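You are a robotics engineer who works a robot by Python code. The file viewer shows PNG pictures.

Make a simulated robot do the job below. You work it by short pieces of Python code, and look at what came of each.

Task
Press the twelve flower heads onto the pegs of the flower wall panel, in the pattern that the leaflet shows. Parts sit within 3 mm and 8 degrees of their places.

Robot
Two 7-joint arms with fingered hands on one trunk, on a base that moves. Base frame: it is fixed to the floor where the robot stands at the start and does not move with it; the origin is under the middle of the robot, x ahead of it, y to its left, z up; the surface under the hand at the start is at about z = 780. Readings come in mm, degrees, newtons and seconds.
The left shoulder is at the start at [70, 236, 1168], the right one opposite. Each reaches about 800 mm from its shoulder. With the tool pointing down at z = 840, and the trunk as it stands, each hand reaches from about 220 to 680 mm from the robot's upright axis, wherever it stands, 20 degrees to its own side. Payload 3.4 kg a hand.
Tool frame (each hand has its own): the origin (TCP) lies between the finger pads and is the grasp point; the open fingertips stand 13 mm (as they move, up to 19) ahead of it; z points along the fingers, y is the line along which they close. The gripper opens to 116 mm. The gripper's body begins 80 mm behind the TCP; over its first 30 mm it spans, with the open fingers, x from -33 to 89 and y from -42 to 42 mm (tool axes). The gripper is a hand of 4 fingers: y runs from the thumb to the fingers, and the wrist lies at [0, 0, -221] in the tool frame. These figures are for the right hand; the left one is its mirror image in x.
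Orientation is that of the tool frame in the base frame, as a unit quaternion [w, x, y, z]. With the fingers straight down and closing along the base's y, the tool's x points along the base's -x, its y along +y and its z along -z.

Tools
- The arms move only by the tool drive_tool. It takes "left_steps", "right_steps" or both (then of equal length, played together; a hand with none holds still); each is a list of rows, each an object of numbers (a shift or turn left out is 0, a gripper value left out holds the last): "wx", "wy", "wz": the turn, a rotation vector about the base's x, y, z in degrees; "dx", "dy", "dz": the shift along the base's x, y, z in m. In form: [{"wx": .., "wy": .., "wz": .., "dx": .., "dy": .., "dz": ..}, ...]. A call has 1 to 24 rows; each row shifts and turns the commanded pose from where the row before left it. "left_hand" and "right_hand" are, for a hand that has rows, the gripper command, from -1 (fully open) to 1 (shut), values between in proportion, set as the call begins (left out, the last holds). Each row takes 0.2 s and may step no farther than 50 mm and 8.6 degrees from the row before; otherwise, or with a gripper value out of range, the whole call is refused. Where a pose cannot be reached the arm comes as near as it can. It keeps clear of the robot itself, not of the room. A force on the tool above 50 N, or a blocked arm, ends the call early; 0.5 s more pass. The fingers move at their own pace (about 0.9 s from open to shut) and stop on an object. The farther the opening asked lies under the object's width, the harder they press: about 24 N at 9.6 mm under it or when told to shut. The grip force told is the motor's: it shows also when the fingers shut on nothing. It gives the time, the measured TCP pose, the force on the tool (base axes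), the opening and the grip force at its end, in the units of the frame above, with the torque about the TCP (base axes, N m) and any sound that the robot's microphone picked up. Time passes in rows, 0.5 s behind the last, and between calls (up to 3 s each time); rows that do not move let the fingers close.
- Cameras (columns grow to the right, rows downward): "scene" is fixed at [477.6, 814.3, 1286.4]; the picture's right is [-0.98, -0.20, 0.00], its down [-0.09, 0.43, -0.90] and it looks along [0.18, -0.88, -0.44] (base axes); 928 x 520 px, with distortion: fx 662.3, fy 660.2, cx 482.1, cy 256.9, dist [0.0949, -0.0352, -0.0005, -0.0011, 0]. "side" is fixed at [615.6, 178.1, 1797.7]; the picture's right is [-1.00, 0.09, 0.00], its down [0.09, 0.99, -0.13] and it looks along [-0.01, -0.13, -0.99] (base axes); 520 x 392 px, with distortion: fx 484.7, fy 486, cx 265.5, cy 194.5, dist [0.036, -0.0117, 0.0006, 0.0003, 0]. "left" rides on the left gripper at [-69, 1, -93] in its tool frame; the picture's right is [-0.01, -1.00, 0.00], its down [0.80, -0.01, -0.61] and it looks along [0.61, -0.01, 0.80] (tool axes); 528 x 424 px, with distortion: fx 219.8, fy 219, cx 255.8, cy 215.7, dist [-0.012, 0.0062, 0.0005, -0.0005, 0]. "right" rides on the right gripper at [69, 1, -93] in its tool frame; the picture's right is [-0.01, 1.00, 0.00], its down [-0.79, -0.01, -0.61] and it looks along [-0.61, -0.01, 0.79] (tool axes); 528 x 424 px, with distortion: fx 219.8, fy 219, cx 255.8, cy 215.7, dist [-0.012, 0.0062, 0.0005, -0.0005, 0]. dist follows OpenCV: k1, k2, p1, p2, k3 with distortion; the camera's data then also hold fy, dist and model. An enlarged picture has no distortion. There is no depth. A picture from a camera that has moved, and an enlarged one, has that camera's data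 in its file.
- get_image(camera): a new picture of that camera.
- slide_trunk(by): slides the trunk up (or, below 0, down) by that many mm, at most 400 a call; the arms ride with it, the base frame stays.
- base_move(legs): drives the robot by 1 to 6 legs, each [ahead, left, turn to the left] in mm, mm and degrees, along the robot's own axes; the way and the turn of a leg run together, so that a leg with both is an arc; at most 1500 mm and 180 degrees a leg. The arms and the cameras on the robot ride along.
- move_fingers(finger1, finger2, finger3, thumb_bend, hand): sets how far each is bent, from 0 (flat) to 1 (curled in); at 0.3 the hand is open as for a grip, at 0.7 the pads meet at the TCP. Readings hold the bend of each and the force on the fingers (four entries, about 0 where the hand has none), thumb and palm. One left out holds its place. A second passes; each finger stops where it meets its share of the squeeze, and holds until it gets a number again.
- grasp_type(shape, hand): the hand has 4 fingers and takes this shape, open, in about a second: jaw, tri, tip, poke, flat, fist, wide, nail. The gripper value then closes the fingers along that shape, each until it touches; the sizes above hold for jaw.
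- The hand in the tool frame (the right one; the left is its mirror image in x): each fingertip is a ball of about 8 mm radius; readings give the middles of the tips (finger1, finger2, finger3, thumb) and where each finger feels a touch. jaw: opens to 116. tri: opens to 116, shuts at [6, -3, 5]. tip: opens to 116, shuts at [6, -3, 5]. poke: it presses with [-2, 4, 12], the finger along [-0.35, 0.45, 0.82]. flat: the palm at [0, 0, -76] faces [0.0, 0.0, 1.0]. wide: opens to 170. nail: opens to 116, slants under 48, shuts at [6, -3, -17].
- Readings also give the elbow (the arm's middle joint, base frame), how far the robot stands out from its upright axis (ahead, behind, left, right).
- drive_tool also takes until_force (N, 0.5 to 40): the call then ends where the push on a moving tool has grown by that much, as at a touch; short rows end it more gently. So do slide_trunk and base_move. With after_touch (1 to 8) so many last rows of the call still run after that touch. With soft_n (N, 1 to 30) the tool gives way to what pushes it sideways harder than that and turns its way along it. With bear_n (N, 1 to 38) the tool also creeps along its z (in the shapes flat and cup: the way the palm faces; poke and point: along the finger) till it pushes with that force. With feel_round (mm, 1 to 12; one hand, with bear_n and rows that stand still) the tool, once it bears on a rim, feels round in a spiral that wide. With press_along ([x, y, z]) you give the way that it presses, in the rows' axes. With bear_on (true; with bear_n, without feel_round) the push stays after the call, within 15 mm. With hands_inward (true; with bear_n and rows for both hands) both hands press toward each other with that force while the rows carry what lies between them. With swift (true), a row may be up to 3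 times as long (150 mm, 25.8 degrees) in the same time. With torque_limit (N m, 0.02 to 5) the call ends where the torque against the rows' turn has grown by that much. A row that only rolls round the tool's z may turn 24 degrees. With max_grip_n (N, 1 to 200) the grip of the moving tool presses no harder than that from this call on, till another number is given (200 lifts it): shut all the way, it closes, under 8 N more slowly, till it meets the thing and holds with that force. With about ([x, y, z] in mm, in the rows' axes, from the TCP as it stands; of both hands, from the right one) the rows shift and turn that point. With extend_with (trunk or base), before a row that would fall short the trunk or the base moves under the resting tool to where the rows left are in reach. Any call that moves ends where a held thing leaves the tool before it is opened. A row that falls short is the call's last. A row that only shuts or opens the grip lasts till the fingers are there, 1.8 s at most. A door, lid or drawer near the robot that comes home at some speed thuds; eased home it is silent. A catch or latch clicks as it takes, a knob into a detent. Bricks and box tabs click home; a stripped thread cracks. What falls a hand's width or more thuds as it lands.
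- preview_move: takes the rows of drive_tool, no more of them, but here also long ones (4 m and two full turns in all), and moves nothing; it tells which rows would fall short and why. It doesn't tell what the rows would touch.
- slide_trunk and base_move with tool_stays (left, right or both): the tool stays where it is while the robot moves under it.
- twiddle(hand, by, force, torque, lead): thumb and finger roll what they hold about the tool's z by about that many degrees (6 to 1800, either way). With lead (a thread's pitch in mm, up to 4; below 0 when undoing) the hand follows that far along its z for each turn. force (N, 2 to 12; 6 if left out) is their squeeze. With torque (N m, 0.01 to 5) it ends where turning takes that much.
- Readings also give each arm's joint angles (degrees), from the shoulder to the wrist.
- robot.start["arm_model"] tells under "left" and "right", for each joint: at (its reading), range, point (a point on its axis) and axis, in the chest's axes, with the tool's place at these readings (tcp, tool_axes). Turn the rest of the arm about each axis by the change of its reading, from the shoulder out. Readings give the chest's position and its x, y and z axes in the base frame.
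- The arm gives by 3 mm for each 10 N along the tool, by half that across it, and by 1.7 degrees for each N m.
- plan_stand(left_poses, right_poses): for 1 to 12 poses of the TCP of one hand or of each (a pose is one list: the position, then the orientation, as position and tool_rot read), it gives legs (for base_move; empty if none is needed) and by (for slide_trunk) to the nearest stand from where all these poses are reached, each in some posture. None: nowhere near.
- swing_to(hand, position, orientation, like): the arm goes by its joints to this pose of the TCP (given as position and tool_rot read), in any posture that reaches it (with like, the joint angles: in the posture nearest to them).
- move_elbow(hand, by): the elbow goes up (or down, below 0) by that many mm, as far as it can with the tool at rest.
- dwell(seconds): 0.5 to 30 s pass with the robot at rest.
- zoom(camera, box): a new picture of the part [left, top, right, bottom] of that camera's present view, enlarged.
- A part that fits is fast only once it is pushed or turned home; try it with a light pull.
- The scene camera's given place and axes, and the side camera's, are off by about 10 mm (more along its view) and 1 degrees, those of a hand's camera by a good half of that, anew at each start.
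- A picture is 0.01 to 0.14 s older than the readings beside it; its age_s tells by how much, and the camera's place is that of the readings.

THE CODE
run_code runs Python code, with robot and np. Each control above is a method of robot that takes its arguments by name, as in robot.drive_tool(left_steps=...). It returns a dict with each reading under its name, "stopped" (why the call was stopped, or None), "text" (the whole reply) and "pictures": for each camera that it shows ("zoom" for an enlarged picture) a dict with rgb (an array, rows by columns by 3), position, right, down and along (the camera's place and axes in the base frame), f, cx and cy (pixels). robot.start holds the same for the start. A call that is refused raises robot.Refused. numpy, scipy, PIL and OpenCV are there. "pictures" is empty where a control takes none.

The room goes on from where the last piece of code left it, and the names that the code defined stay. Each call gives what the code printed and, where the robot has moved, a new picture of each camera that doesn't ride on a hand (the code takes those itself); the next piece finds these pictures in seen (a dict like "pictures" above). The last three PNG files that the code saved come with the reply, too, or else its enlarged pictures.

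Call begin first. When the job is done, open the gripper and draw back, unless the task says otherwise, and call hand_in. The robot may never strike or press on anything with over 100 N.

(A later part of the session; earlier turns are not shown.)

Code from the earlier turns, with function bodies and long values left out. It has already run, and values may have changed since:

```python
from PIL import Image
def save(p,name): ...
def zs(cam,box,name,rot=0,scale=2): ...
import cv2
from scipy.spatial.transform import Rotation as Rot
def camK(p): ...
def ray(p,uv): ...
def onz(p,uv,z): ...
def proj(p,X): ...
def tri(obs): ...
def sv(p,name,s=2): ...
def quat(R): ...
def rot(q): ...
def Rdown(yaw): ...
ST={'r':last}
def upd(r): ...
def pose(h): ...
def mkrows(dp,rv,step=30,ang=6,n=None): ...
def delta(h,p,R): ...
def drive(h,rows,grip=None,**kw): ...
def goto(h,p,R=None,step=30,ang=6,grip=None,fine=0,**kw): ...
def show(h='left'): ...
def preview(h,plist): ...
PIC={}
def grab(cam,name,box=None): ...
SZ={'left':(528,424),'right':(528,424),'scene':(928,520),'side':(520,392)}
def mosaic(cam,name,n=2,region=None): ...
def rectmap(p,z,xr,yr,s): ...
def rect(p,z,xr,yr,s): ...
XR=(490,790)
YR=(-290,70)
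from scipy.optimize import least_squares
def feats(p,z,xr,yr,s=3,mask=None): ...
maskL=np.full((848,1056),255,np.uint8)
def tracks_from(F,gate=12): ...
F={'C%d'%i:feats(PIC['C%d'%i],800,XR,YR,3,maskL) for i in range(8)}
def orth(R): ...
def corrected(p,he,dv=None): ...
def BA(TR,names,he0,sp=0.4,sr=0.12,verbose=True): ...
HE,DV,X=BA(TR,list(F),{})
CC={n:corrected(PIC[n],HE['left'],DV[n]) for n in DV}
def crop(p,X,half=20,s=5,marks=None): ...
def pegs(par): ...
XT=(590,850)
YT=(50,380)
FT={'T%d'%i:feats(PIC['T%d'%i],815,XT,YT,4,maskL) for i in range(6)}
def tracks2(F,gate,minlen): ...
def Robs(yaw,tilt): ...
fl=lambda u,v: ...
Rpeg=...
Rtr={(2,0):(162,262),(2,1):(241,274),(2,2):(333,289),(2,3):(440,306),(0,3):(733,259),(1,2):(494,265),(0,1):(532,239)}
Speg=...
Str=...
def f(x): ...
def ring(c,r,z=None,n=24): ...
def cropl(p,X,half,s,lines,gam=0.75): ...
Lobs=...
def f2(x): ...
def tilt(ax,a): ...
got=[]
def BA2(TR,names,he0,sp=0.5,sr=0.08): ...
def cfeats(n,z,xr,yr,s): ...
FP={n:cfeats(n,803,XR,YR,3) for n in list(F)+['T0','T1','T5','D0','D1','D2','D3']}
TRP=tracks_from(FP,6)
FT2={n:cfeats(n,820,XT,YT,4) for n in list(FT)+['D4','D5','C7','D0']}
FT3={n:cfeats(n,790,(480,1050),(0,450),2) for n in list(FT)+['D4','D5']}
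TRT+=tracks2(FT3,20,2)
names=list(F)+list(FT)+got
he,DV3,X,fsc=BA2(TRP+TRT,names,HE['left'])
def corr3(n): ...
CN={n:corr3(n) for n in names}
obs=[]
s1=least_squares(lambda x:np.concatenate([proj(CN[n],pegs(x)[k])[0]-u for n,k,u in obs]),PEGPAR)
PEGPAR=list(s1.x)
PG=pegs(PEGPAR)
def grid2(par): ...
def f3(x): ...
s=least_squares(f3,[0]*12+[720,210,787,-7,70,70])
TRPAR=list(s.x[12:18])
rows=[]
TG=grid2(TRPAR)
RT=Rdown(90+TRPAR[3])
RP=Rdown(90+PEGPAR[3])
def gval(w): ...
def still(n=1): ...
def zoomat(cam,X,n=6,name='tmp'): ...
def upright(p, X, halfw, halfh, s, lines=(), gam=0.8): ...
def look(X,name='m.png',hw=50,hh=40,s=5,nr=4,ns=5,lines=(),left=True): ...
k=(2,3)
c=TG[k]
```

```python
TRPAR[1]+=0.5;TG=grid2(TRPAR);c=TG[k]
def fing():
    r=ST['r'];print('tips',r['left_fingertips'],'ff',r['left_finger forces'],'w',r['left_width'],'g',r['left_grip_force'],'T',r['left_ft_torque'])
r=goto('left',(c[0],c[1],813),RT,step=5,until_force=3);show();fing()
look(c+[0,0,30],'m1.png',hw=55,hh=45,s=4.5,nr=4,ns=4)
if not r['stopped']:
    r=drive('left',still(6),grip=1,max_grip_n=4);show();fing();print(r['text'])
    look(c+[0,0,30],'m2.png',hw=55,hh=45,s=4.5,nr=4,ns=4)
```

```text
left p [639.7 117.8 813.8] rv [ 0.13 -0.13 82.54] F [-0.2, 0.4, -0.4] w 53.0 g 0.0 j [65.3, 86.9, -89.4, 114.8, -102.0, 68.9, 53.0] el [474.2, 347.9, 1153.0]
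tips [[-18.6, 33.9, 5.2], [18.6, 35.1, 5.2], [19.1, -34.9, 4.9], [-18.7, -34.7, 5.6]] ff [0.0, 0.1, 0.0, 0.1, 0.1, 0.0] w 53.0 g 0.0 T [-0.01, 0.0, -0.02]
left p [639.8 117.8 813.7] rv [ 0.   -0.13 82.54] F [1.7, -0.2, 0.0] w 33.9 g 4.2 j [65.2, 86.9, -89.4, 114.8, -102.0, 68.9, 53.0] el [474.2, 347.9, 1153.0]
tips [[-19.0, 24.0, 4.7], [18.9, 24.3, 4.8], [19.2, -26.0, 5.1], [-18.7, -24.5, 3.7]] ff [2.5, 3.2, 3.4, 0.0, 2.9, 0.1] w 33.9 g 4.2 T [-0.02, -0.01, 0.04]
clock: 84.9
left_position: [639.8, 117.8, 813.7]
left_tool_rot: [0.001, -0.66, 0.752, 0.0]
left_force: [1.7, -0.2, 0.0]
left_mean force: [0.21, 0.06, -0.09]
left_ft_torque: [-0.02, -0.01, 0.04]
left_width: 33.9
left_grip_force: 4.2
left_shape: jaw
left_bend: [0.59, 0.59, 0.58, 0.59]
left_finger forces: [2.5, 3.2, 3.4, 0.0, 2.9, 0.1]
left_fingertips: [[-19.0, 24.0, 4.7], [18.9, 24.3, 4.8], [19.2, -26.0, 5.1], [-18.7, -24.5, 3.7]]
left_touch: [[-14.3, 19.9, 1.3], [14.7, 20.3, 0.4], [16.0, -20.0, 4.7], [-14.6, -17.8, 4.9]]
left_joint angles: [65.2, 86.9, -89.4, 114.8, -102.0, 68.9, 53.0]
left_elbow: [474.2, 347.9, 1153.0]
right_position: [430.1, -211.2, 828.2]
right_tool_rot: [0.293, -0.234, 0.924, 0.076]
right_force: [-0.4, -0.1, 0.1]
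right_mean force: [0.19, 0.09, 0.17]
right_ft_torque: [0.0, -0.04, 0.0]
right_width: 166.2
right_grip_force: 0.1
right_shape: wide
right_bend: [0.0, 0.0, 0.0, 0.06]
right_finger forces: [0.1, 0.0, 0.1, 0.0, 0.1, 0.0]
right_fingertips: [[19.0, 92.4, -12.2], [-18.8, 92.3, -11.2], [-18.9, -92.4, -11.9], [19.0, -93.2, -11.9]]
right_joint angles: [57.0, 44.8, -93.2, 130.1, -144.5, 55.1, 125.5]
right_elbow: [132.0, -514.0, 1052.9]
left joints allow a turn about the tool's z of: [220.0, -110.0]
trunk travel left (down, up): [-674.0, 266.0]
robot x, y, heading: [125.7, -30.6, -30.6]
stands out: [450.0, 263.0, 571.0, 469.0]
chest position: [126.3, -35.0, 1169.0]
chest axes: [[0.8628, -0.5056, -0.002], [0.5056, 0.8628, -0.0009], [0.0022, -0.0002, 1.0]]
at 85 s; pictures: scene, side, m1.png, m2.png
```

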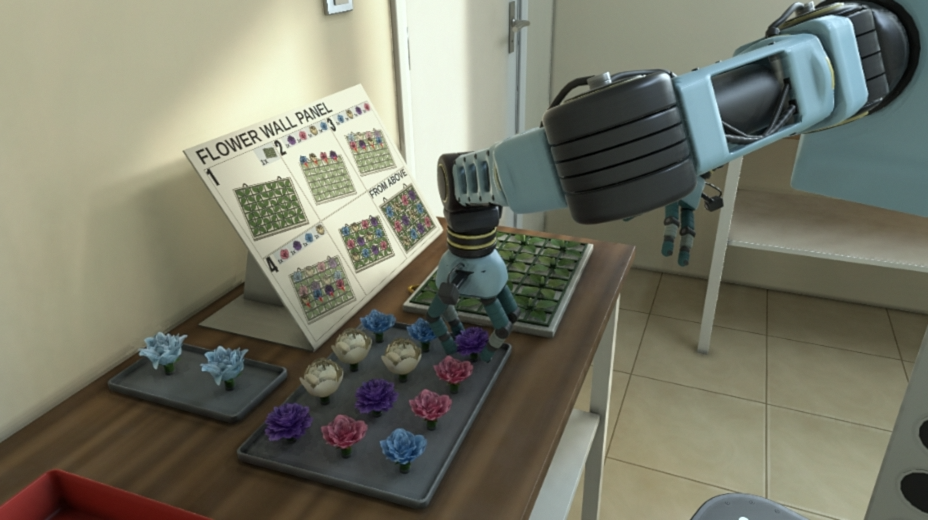

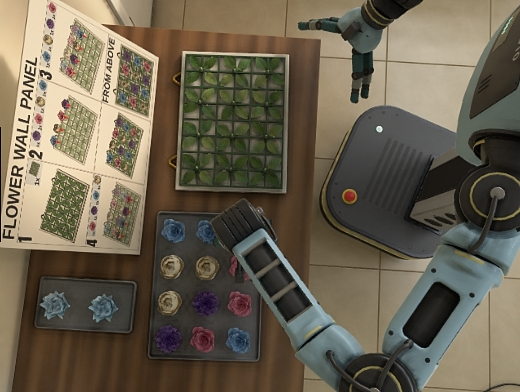

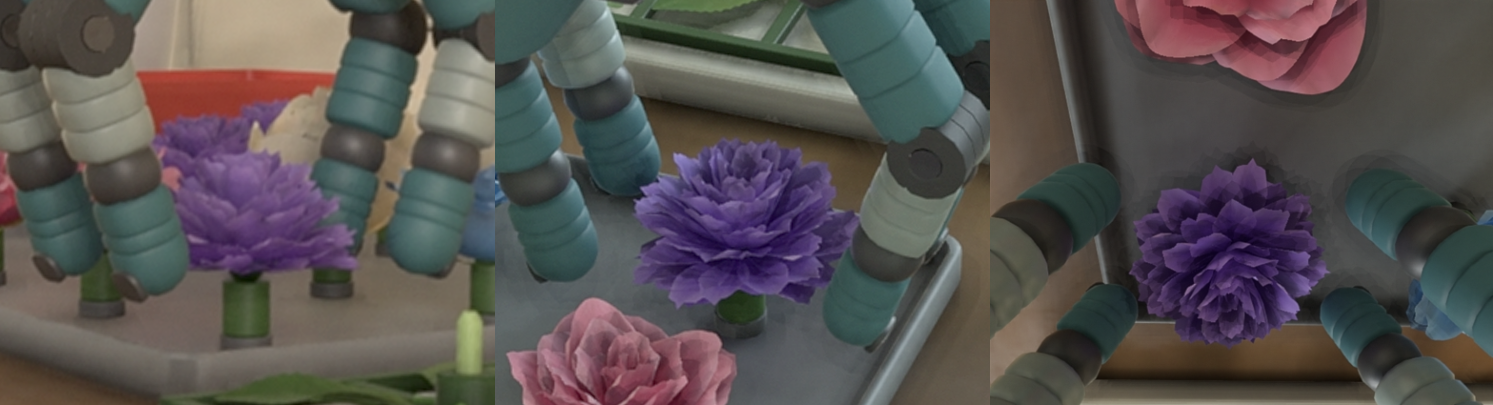

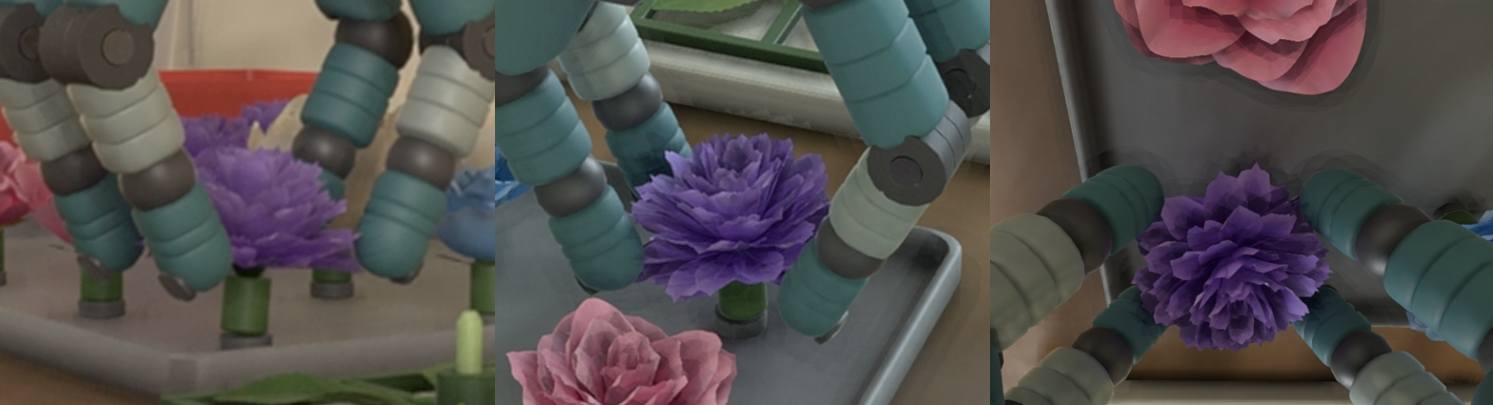

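```python
def touch():
    r=ST['r'];t=r.get('left_touch');p,R=pose('left')
    print('z',p[2],'w',r['left_width'],'ff',r['left_finger forces'],'F',r.get('left_mean force'),'\n  tips',r['left_fingertips'],'\n  touch',t)
ims=[]
for z in (817,821):
    drive('left',still(3),grip=gval(48))
    goto('left',(c[0],c[1],z),RT,step=5)
    drive('left',still(6),grip=1,max_grip_n=3);touch()
    a,b=look(c+[0,0,25],'/tmp/x.png',hw=45,hh=35,s=5.5,nr=5,ns=5)
    ims.append(np.array(Image.open('/tmp/x.png')))
Image.fromarray(np.vstack(ims)).save('m.png')
```

```text
z 816.0 w 33.1 ff [2.7, 2.4, 2.6, 0.0, 3.0, 0.0] F [0.44, -0.37, 0.01] 
  tips [[-19.0, 24.7, 5.3], [19.2, 26.4, 5.3], [19.4, -24.6, 4.9], [-19.1, -24.0, 4.9]] 
  touch [[-14.7, 21.0, 2.6], [14.6, 21.5, 2.8], [15.9, -20.2, 5.6], [-15.4, -18.8, 6.5]]
z 821.2 w 29.7 ff [2.0, 2.6, 3.0, 0.0, 1.5, 0.1] F [-0.11, -0.26, 0.86] 
  tips [[-19.3, 22.8, 4.2], [19.3, 23.9, 5.8], [18.7, -22.9, 5.5], [-18.5, -22.3, 5.1]] 
  touch [[-14.4, 19.7, 8.4], [15.1, 19.9, 7.1], [15.7, -17.9, 9.2], [-15.5, -16.8, 5.6]]
at 93 s; pictures: scene, side, x.png, m.png
```

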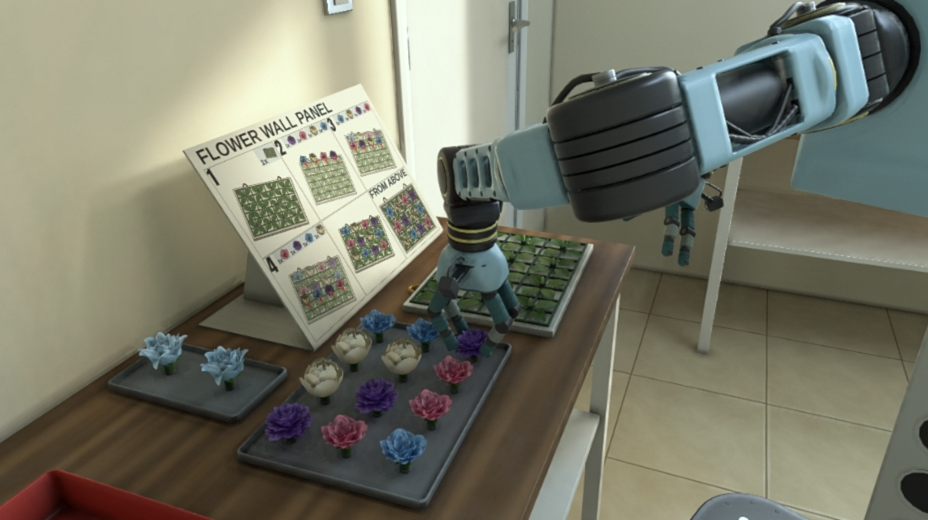

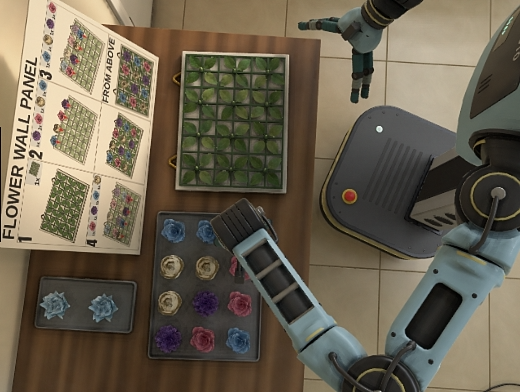

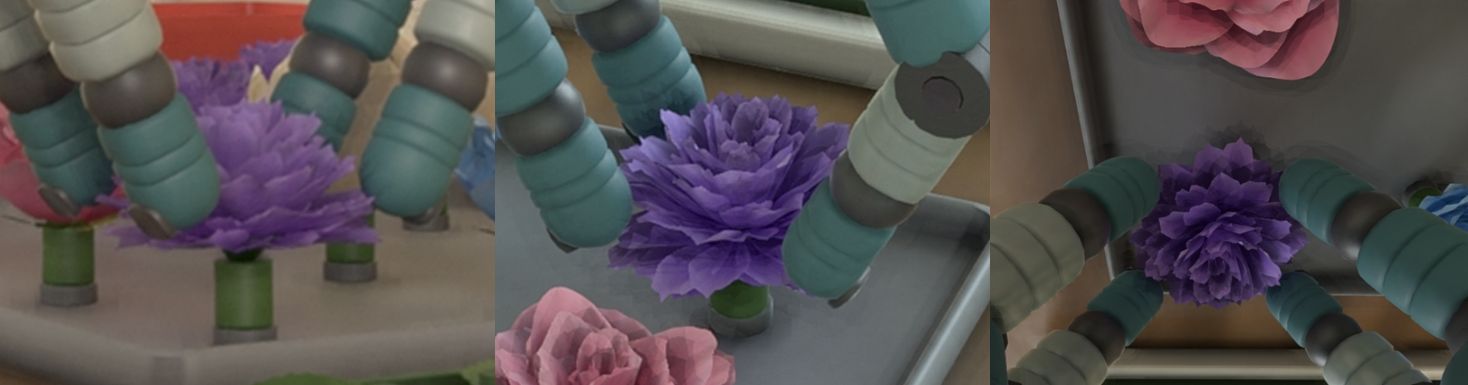

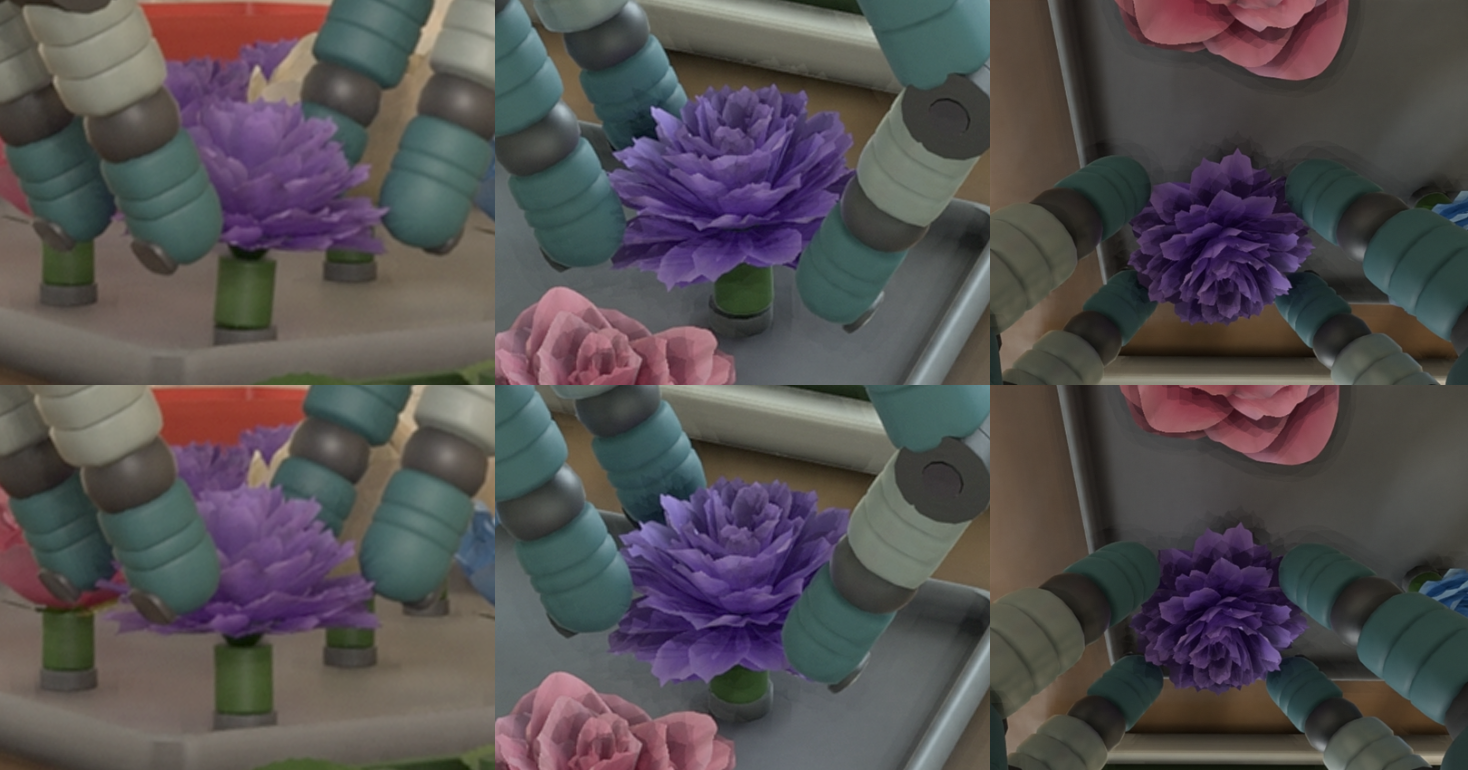

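```python
def look(X,name='m.png',hw=50,hh=40,s=5,nr=4,ns=5,lines=(),left=True):
    a=upright(zoomat('right',X,nr),X,hw,hh,s,lines);b=upright(zoomat('scene',X,ns),X,hw,hh,s,lines)
    ims=[a['view'],b['view']]
    if left:
        c=grab('left','ltmp',[132,80,396,292])['rgb'];h=ims[0].shape[0]
        ims.append(cv2.resize(np.asarray(c).astype(np.uint8),(int(c.shape[1]*h/c.shape[0]),h)))
    im=np.hstack(ims)
    if name: Image.fromarray(im).save(name)
    return a,b,im
drive('left',still(4),grip=1,max_grip_n=6);touch()
p0,_=pose('left');print(p0-c)
r=drive('left',mkrows([0,0,20],[0,0,0],step=2.5),until_force=6);touch();show()
look(c+[0,0,35],'m.png',hw=45,hh=45,s=5.5,nr=5,ns=5,lines=[np.array([c,c+[0,0,20]])]);
```

```text
z 822.1 w 29.8 ff [3.5, 3.8, 4.1, 0.1, 2.5, 0.1] F [-0.35, -0.18, 1.73] 
  tips [[-18.8, 22.0, 3.8], [18.7, 22.7, 3.2], [19.3, -21.6, 3.9], [-19.6, -19.9, 3.8]] 
  touch [[-14.9, 19.4, 10.0], [15.8, 19.4, 6.6], [16.4, -16.2, 7.4], [-15.1, -16.6, 5.0]]
[-0.21  0.75 35.09]
z 840.1 w 28.0 ff [2.7, 2.3, 1.5, 0.0, 1.8, 0.1] F None 
  tips [[-19.0, 20.6, 3.8], [19.6, 20.3, 4.3], [19.0, -19.3, 4.1], [-18.7, -20.3, 4.5]] 
  touch [[-13.6, 21.6, 12.0], [14.7, 17.8, 9.1], [15.9, -15.1, 8.2], [-15.1, -16.3, 5.2]]
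left p [639.  118.9 840.1] rv [ 0.12  0.   81.97] F [-0.6, -1.0, 0.2] w 28.0 g 3.8 j [67.1, 89.1, -86.8, 117.2, -99.7, 72.8, 52.0] el [468.3, 353.1, 1155.8]
at 96 s; pictures: scene, side, m.png
```

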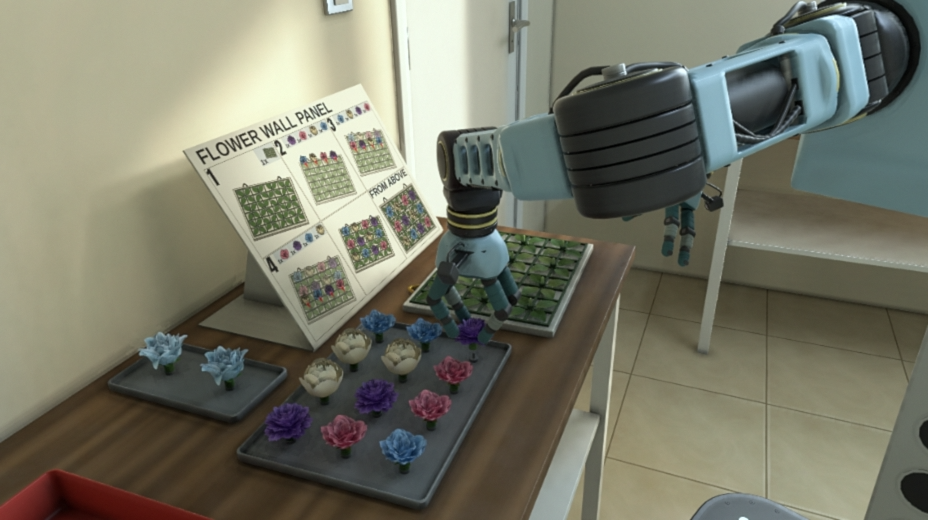

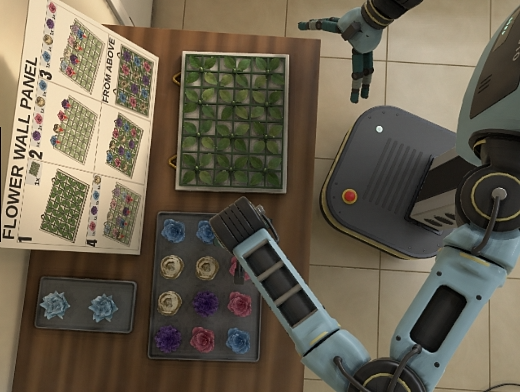

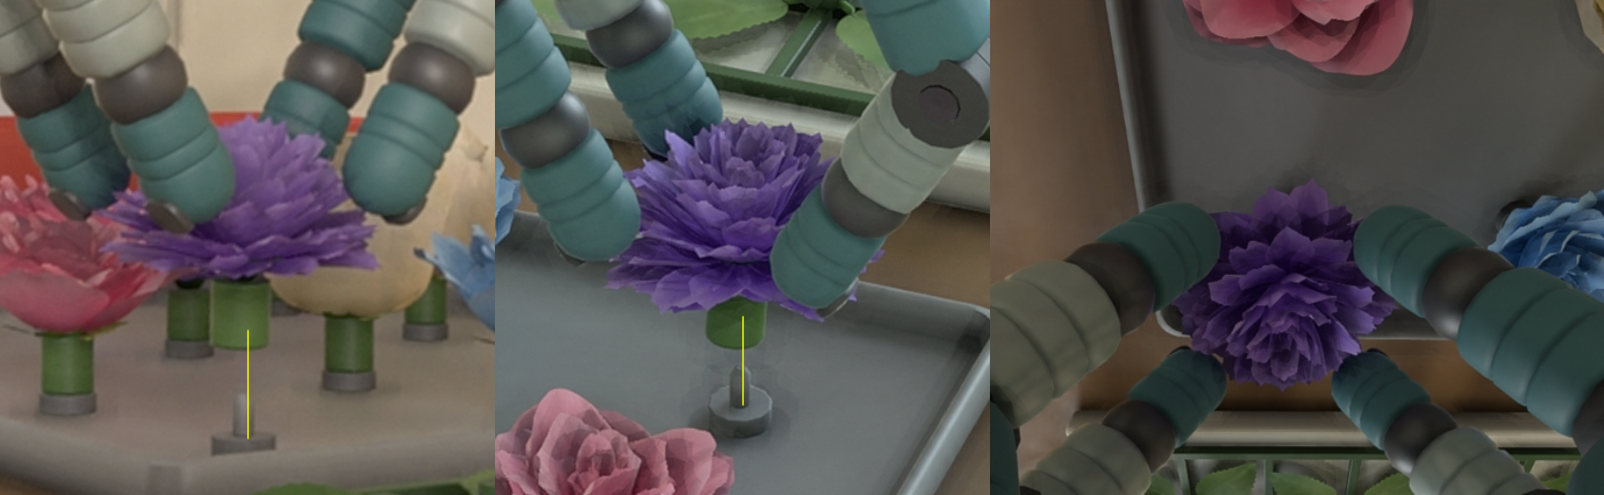

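```python
touch_=touch
upd(robot.dwell(seconds=1));touch()
upd(robot.dwell(seconds=2));touch()
look(c+[0,0,35],'m.png',hw=45,hh=45,s=5.5,nr=5,ns=5,lines=[np.array([c,c+[0,0,20]])]);
```

```text
z 840.1 w 28.0 ff [2.8, 2.5, 1.5, 0.1, 2.2, 0.0] F [0.04, -0.01, -0.07] 
  tips [[-19.0, 20.6, 3.8], [19.6, 20.3, 4.3], [19.0, -19.3, 4.1], [-18.4, -20.0, 4.5]] 
  touch [[-13.8, 19.9, 11.8], [14.9, 17.2, 9.6], [15.7, -14.6, 8.2], [-14.9, -15.6, 5.5]]
z 840.1 w 28.0 ff [2.9, 2.4, 1.5, 0.0, 2.3, 0.1] F [0.08, 0.06, -0.08] 
  tips [[-19.0, 20.6, 3.8], [19.6, 20.3, 4.3], [19.0, -19.3, 4.1], [-18.4, -20.0, 4.5]] 
  touch [[-14.4, 21.2, 11.5], [15.0, 17.7, 8.8], [16.6, -15.5, 8.5], [-15.7, -16.4, 6.3]]
at 99 s; pictures: scene, side, m.png
```

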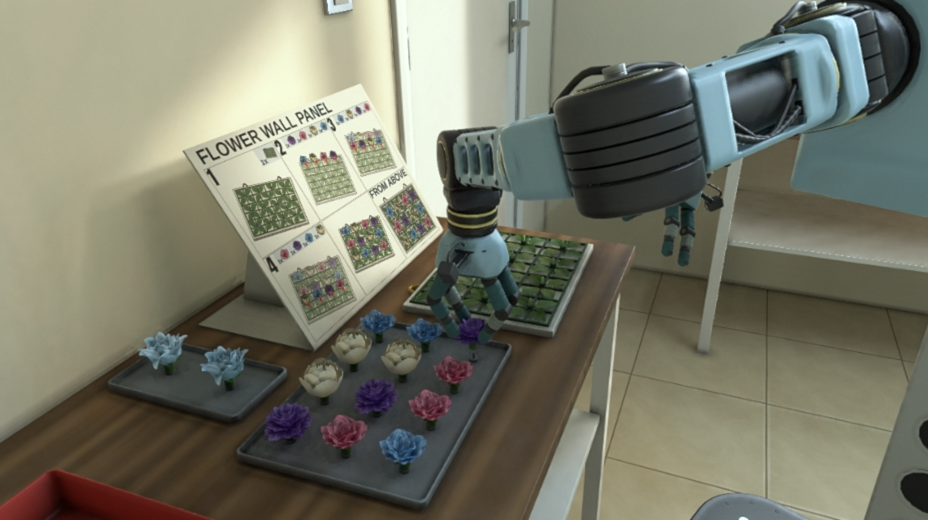

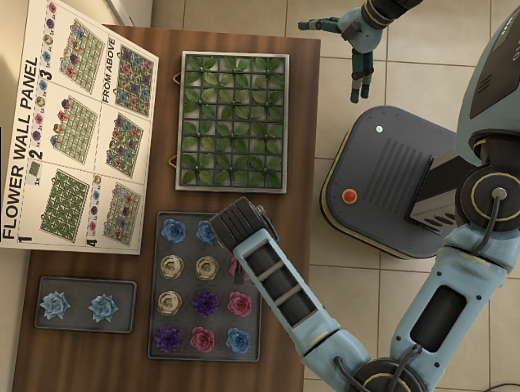

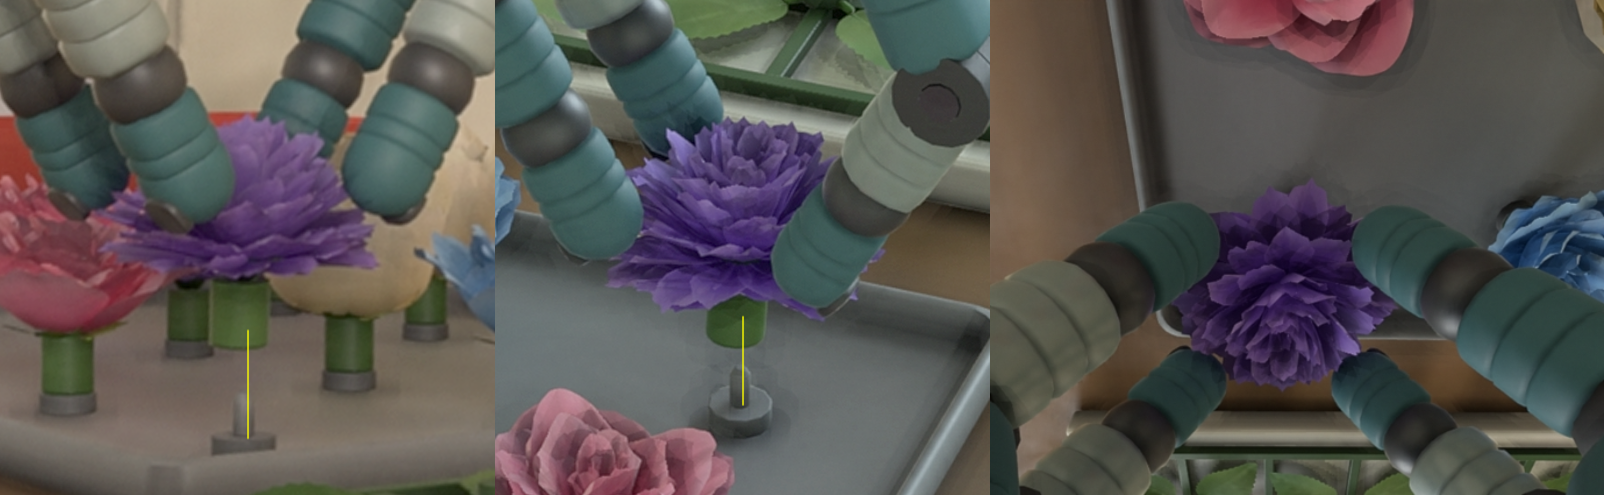

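```python
P=PG[(0,3)];print(P)
r=goto('left',(c[0],c[1],880),RT,step=10)
r=goto('left',(P[0],P[1],880),RP,step=20);touch()
r=goto('left',(P[0],P[1],855),RP,step=8,fine=2);touch();show()
a,b,im=look(P+[0,0,12],'m.png',hw=30,hh=30,s=9,nr=6,ns=6,lines=[np.array([P+[0,0,-15],P])]);
```

```text
[ 695.59 -235.18  809.64]
STOPPED stopped in row 11 (left hand): the held thing left the tool; the commanded pose is now the measured one
z 879.3 w 10.3 ff [0.0, 0.0, 0.1, 0.1, 0.0, 0.0] F None 
  tips [[-18.8, 13.8, 4.8], [18.9, 14.8, 4.8], [19.9, -11.9, 4.9], [-18.9, -13.6, 5.1]] 
  touch None
z 854.8 w 0.3 ff [0.1, 0.0, 0.1, 0.0, 0.0, 0.1] F None 
  tips [[-18.9, 6.7, 5.6], [19.6, 7.0, 4.9], [19.6, -5.9, 5.2], [-18.5, -5.2, 5.2]] 
  touch None
left p [ 697.1 -235.3  854.8] rv [-0.25 -0.13 83.03] F [-1.0, 0.9, -0.3] w 0.3 g 5.8 j [78.5, 14.8, -86.0, 52.4, -99.7, 83.8, 61.1] el [552.2, 38.5, 1114.4]
at 111 s; pictures: scene, side, m.png
```

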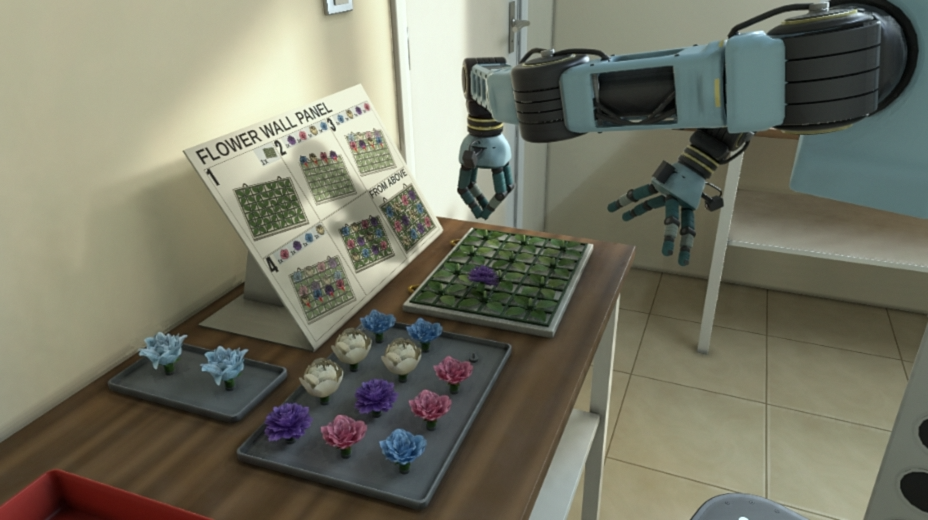

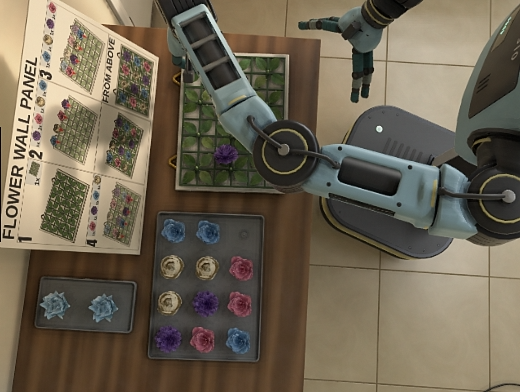

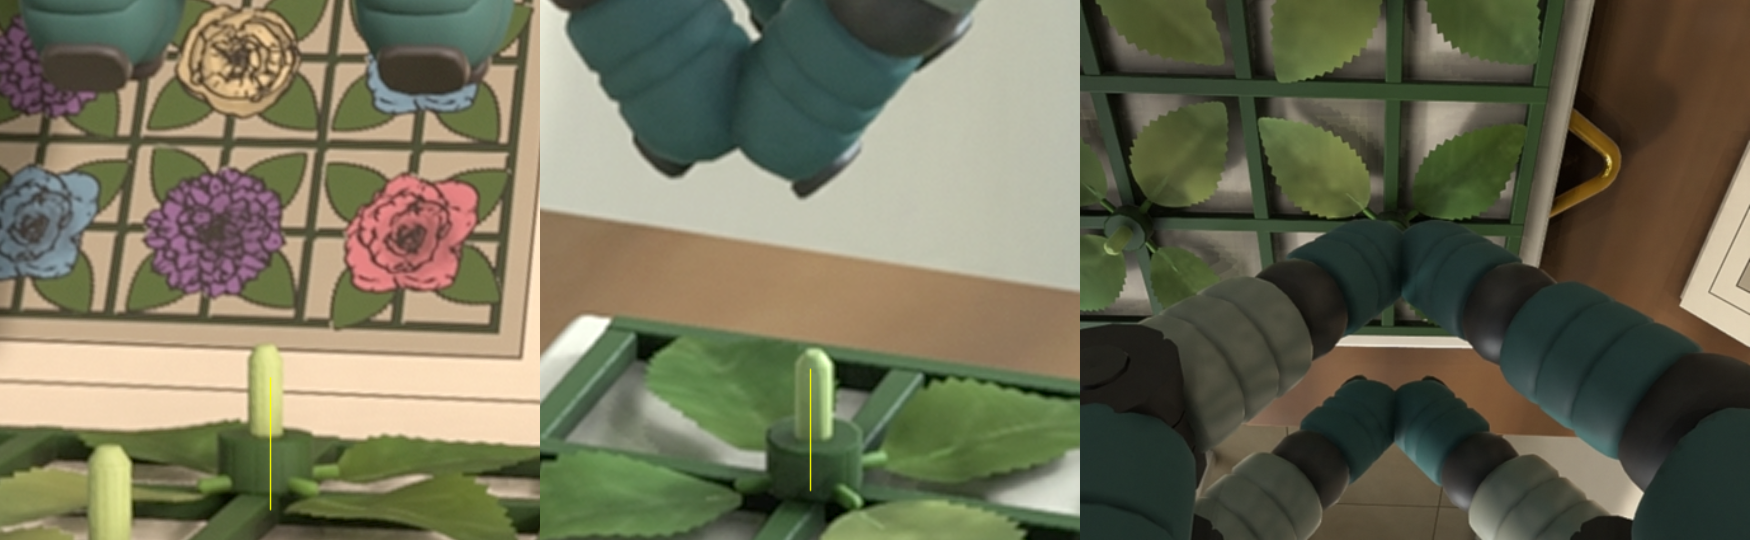

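```python
class Stop(Exception): pass
def must(r):
    if r['stopped']: raise Stop(r['stopped'])
    return r
sdp=dict(seen['side']);scp=dict(seen['scene'])
X0=onz(corrected(scp,HE['scene']),(483,276),822);print(X0)
must(goto('left',(690,-200,900),RP,grip=gval(80)))
must(goto('left',(X0[0],X0[1],900),RP));upd(robot.dwell(seconds=0.5));show()
a,b,im=look(X0,'m.png',hw=45,hh=40,s=6,nr=4,ns=6,left=False)
p=mosaic('left','X1',3,(130,40,400,250));sv(p,'l.png',1)
```

```text
[660.82 -44.42 822.  ]
left p [659.1 -40.4 896.2] rv [ 0.25  0.13 82.54] F [0.4, -0.6, -0.2] w 79.6 g 0.1 j [77.3, 59.9, -82.9, 104.9, -97.0, 87.9, 67.6] el [552.5, 245.0, 1133.9]
at 115 s; pictures: scene, side, m.png, l.png
```

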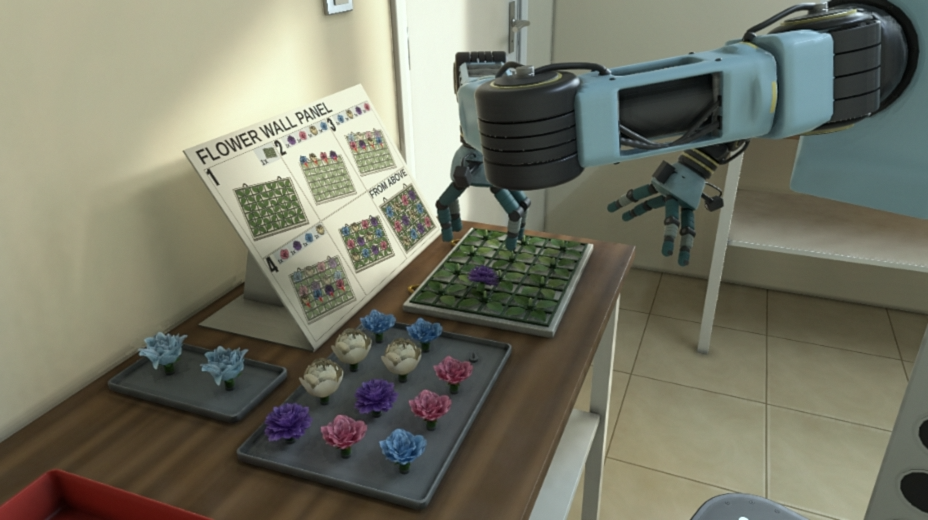

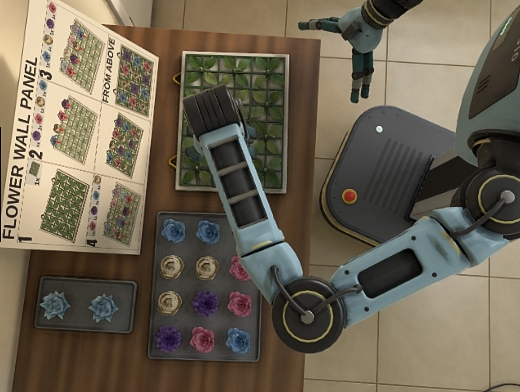

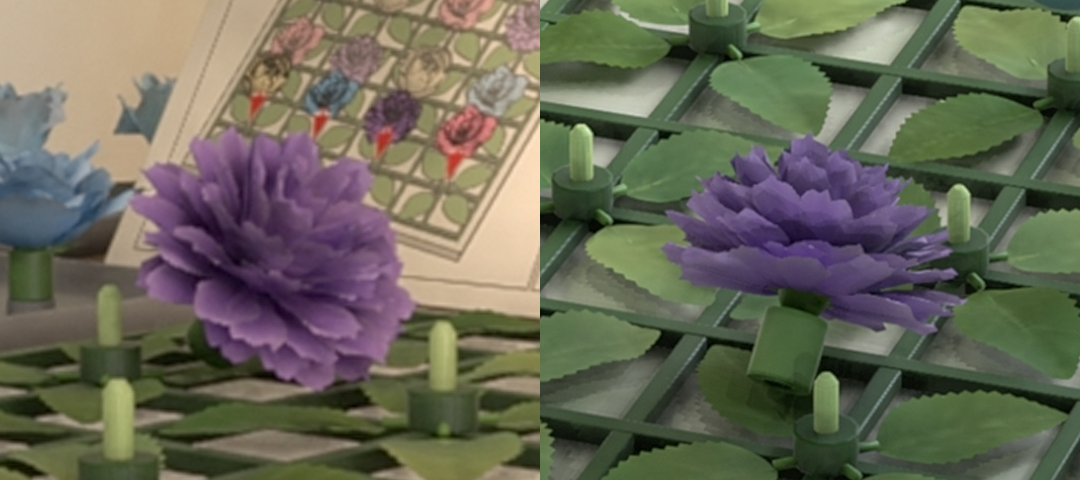

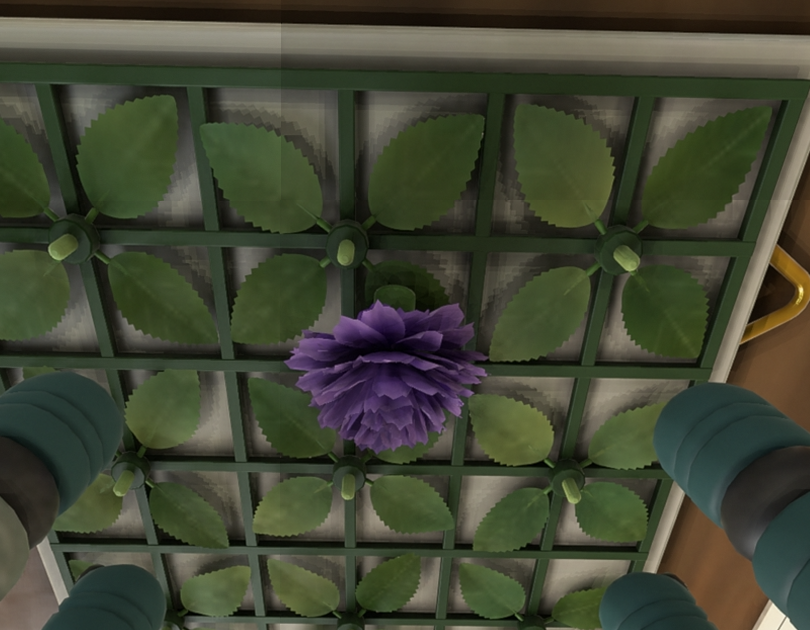

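```python
def cl(p): 
    q=corrected(p,HE['left']);q['f']=q['f']*(1+fsc/100);return q
x1=cl(PIC['X1'])
C,e=tri([(a,(272,258)),(b,(275,268)),(x1,(386,362))]);print(C,e)
B,e=tri([(b,(241,378)),(x1,(395,297))]);print(B,e,proj(a,B))
ax=(C-B);print(np.linalg.norm(ax));ax/=np.linalg.norm(ax);print(ax,np.degrees(np.arccos(ax[2])))
def frame(ax):
    u=np.cross(ax,[0,0,1.]) if abs(ax[2])<0.999 else np.cross(ax,[0,1.,0]);u/=np.linalg.norm(u);return u,np.cross(ax,u)
def circ(c,ax,r,n=32):
    u,v=frame(ax);t=np.linspace(0,2*np.pi,n+1)[:,None];return c+r*(np.cos(t)*u+np.sin(t)*v)
def flines(B,ax,h=22,top=40,r=25):
    return [circ(B,ax,5.2),circ(B+ax*12.5,ax,5.2),circ(B+ax*h,ax,r),np.array([B,B+ax*top])]
def overlay(q,lines,key='rgb',gam=0.8):
    im=np.clip(255*(np.asarray(q[key])/255.)**gam*1.1,0,255).astype(np.uint8).copy()
    for L in lines: cv2.polylines(im,[np.clip(proj(q,L)*16,-1e6,1e6).round().astype(np.int32)],False,(255,255,0),1,cv2.LINE_AA,4)
    return im
L=flines(B,ax)
Image.fromarray(np.hstack([overlay(a,L),overlay(b,L),cropl(x1,C,120,2,L)])).save('m.png')
```

```text
[659.98 -43.83 818.03] [np.float64(1.6293949196667967), np.float64(0.8255765597770621), np.float64(0.932054286099258)]
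[663.06 -31.85 802.29] [np.float64(0.04485483500384314), np.float64(0.04485483500389661)] [[215.8  349.32]]
20.017701092064414
[-0.15 -0.6   0.79] 38.1583769053345
at 115 s; pictures: m.png
```

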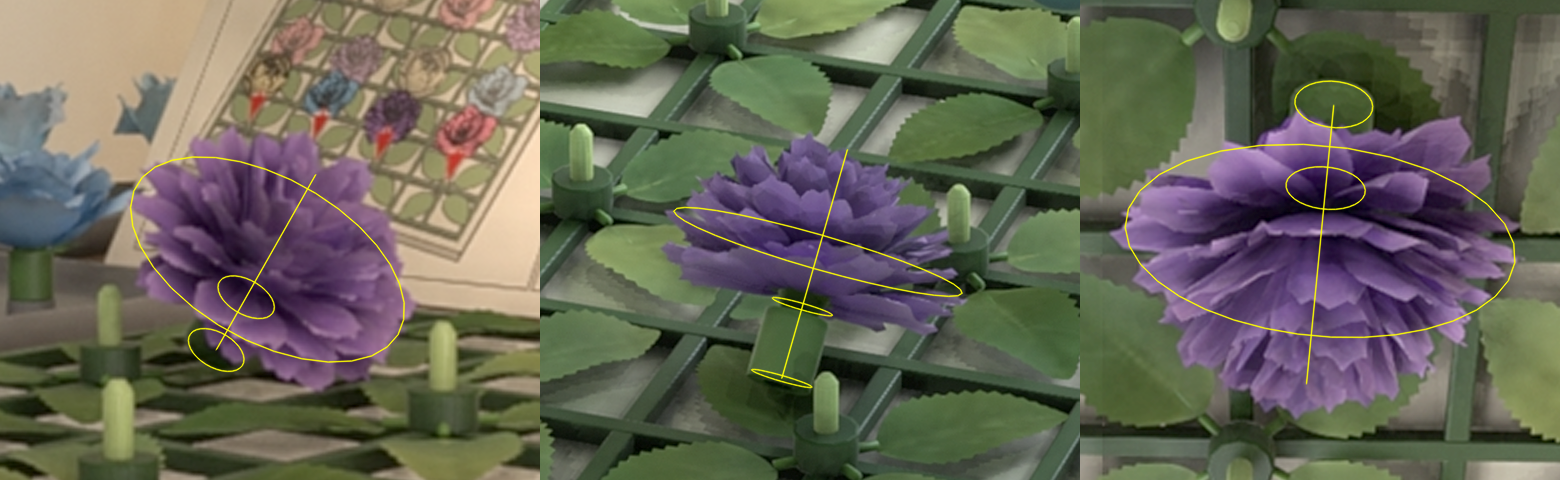

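```python
must(goto('left',(600,-25,890),Rdown(130)));must(goto('left',(600,-20,860),Rdown(155)));upd(robot.dwell(seconds=0.5));show()
z1=zoomat('left',C,4,'X2');q1=upright(z1,C,40,35,8,L)
must(goto('left',(660,40,880),Rdown(100)));upd(robot.dwell(seconds=0.5));show()
z2=zoomat('left',C,4,'X3');q2=upright(z2,C,40,35,8,L)
Image.fromarray(np.hstack([q1['view'],q2['view']])).save('m.png')
```

```text
left p [602.3 -19.  859.7] rv [  0.32  -0.   154.93] F [0.3, 0.5, -0.2] w 79.6 g 0.0 j [69.1, 66.7, -83.1, 118.8, -103.1, 83.1, 147.7] el [534.3, 277.1, 1125.4]
left p [657.7  40.1 878.2] rv [ 0.13  0.26 99.9 ] F [-0.7, -0.2, 0.1] w 79.6 g 0.1 j [70.5, 75.0, -80.5, 112.1, -98.0, 83.1, 77.6] el [514.1, 306.6, 1142.7]
at 123 s; pictures: scene, side, m.png
```

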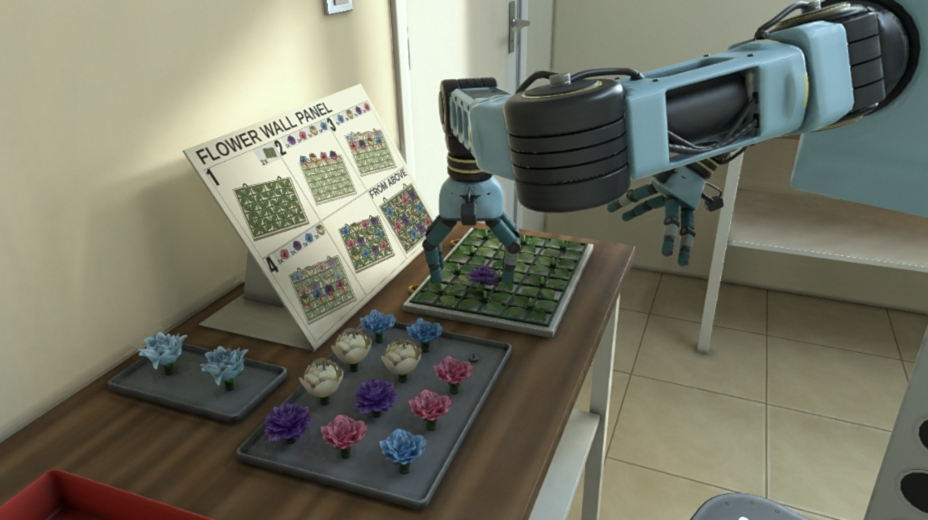

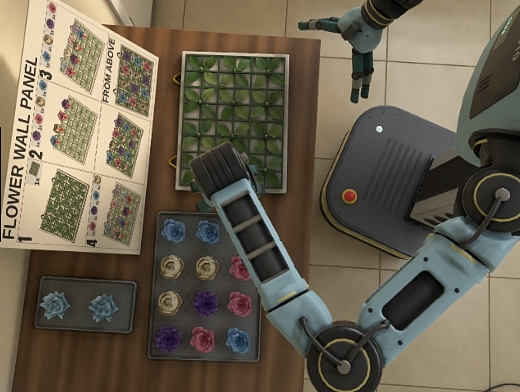

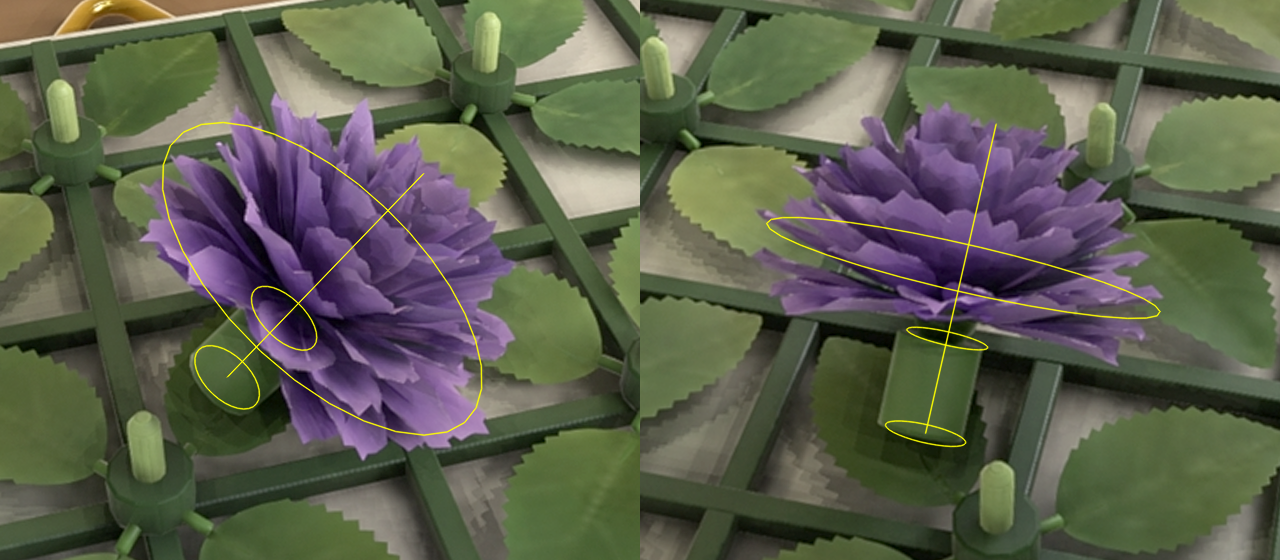

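```python
def fitaxis(obs,B0,ax0):
    def mk(x):
        ax=np.array([x[3],x[4],1.]);return x[:3],ax/np.linalg.norm(ax)
    def f(x):
        Bx,ax=mk(x);r=[]
        for q,ub,up in obs:
            u=proj(q,[Bx,Bx+ax*20]);d=u[1]-u[0];d/=np.linalg.norm(d)
            r+=list(u[0]-ub)
            for w in up: w=np.array(w)-u[0];r.append(d[0]*w[1]-d[1]*w[0])
        return r
    s=least_squares(f,list(B0)+[ax0[0]/ax0[2],ax0[1]/ax0[2]]);print('res',s.fun);return mk(s.x)
B,ax=fitaxis([(q1,(226,379),[(340,270)]),(q2,(282,430),[(311,270)]),(b,(241,378),[(271,268)]),(x1,(395,297),[(384,400)])],B,ax)
print(B,ax,np.degrees(np.arccos(ax[2])))
L=flines(B,ax)
Image.fromarray(np.hstack([overlay(q1,L),overlay(q2,L)])).save('m.png')
def Ralong(ax,ydir):
    z=-np.array(ax);y=np.array(ydir,float);y-=z*(y@z);y/=np.linalg.norm(y);return Rot.from_matrix(np.stack([np.cross(y,z),y,z],1))
yd=np.cross(ax,[0,0,1.]);yd/=np.linalg.norm(yd);print(yd,RP.as_matrix()[:,1])
RG=Ralong(ax,yd);print(RG.as_matrix())
G=B+ax*(23.5+5);print(G)
for w in (50,34):
    print(w,[G+RG.apply([sx*19,sy*(w/2+8),5]) for sx in (1,-1) for sy in (1,-1)])
print(preview('left',[(G+ax*50+[0,0,20],RG),(G+ax*50,RG),(G,RG),(G+[0,0,50],RG)]))
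```

```text
res [ 1.46 -3.25  0.98  1.4   2.81 -5.47 -0.94  0.26  0.61  1.08  0.17  6.36]
[663.3  -31.99 802.13] [-0.12 -0.67  0.73] 42.6986660969081
[-0.98  0.18  0.  ] [-0.99  0.13  0.  ]
[[-0.14 -0.98  0.12]
 [-0.72  0.18  0.67]
 [-0.68  0.   -0.73]]
[659.74 -50.99 823.07]
50 [array([625.35, -55.3 , 806.51]), array([690.22, -67.46, 806.51]), array([630.5 , -27.85, 832.28]), array([695.37, -40.01, 832.28])]
34 [array([633.22, -56.77, 806.51]), array([682.36, -65.99, 806.51]), array([638.36, -29.32, 832.28]), array([687.51, -38.54, 832.28])]
every row is in reach
left fingertips at the last pose, as now bent (base frame): [[615.0, -26.0, 883.0], [610.0, -53.0, 858.0], [704.0, -71.0, 858.0], [709.0, -43.0, 884.0]]
at 123 s; pictures: scene, side, m.png
```

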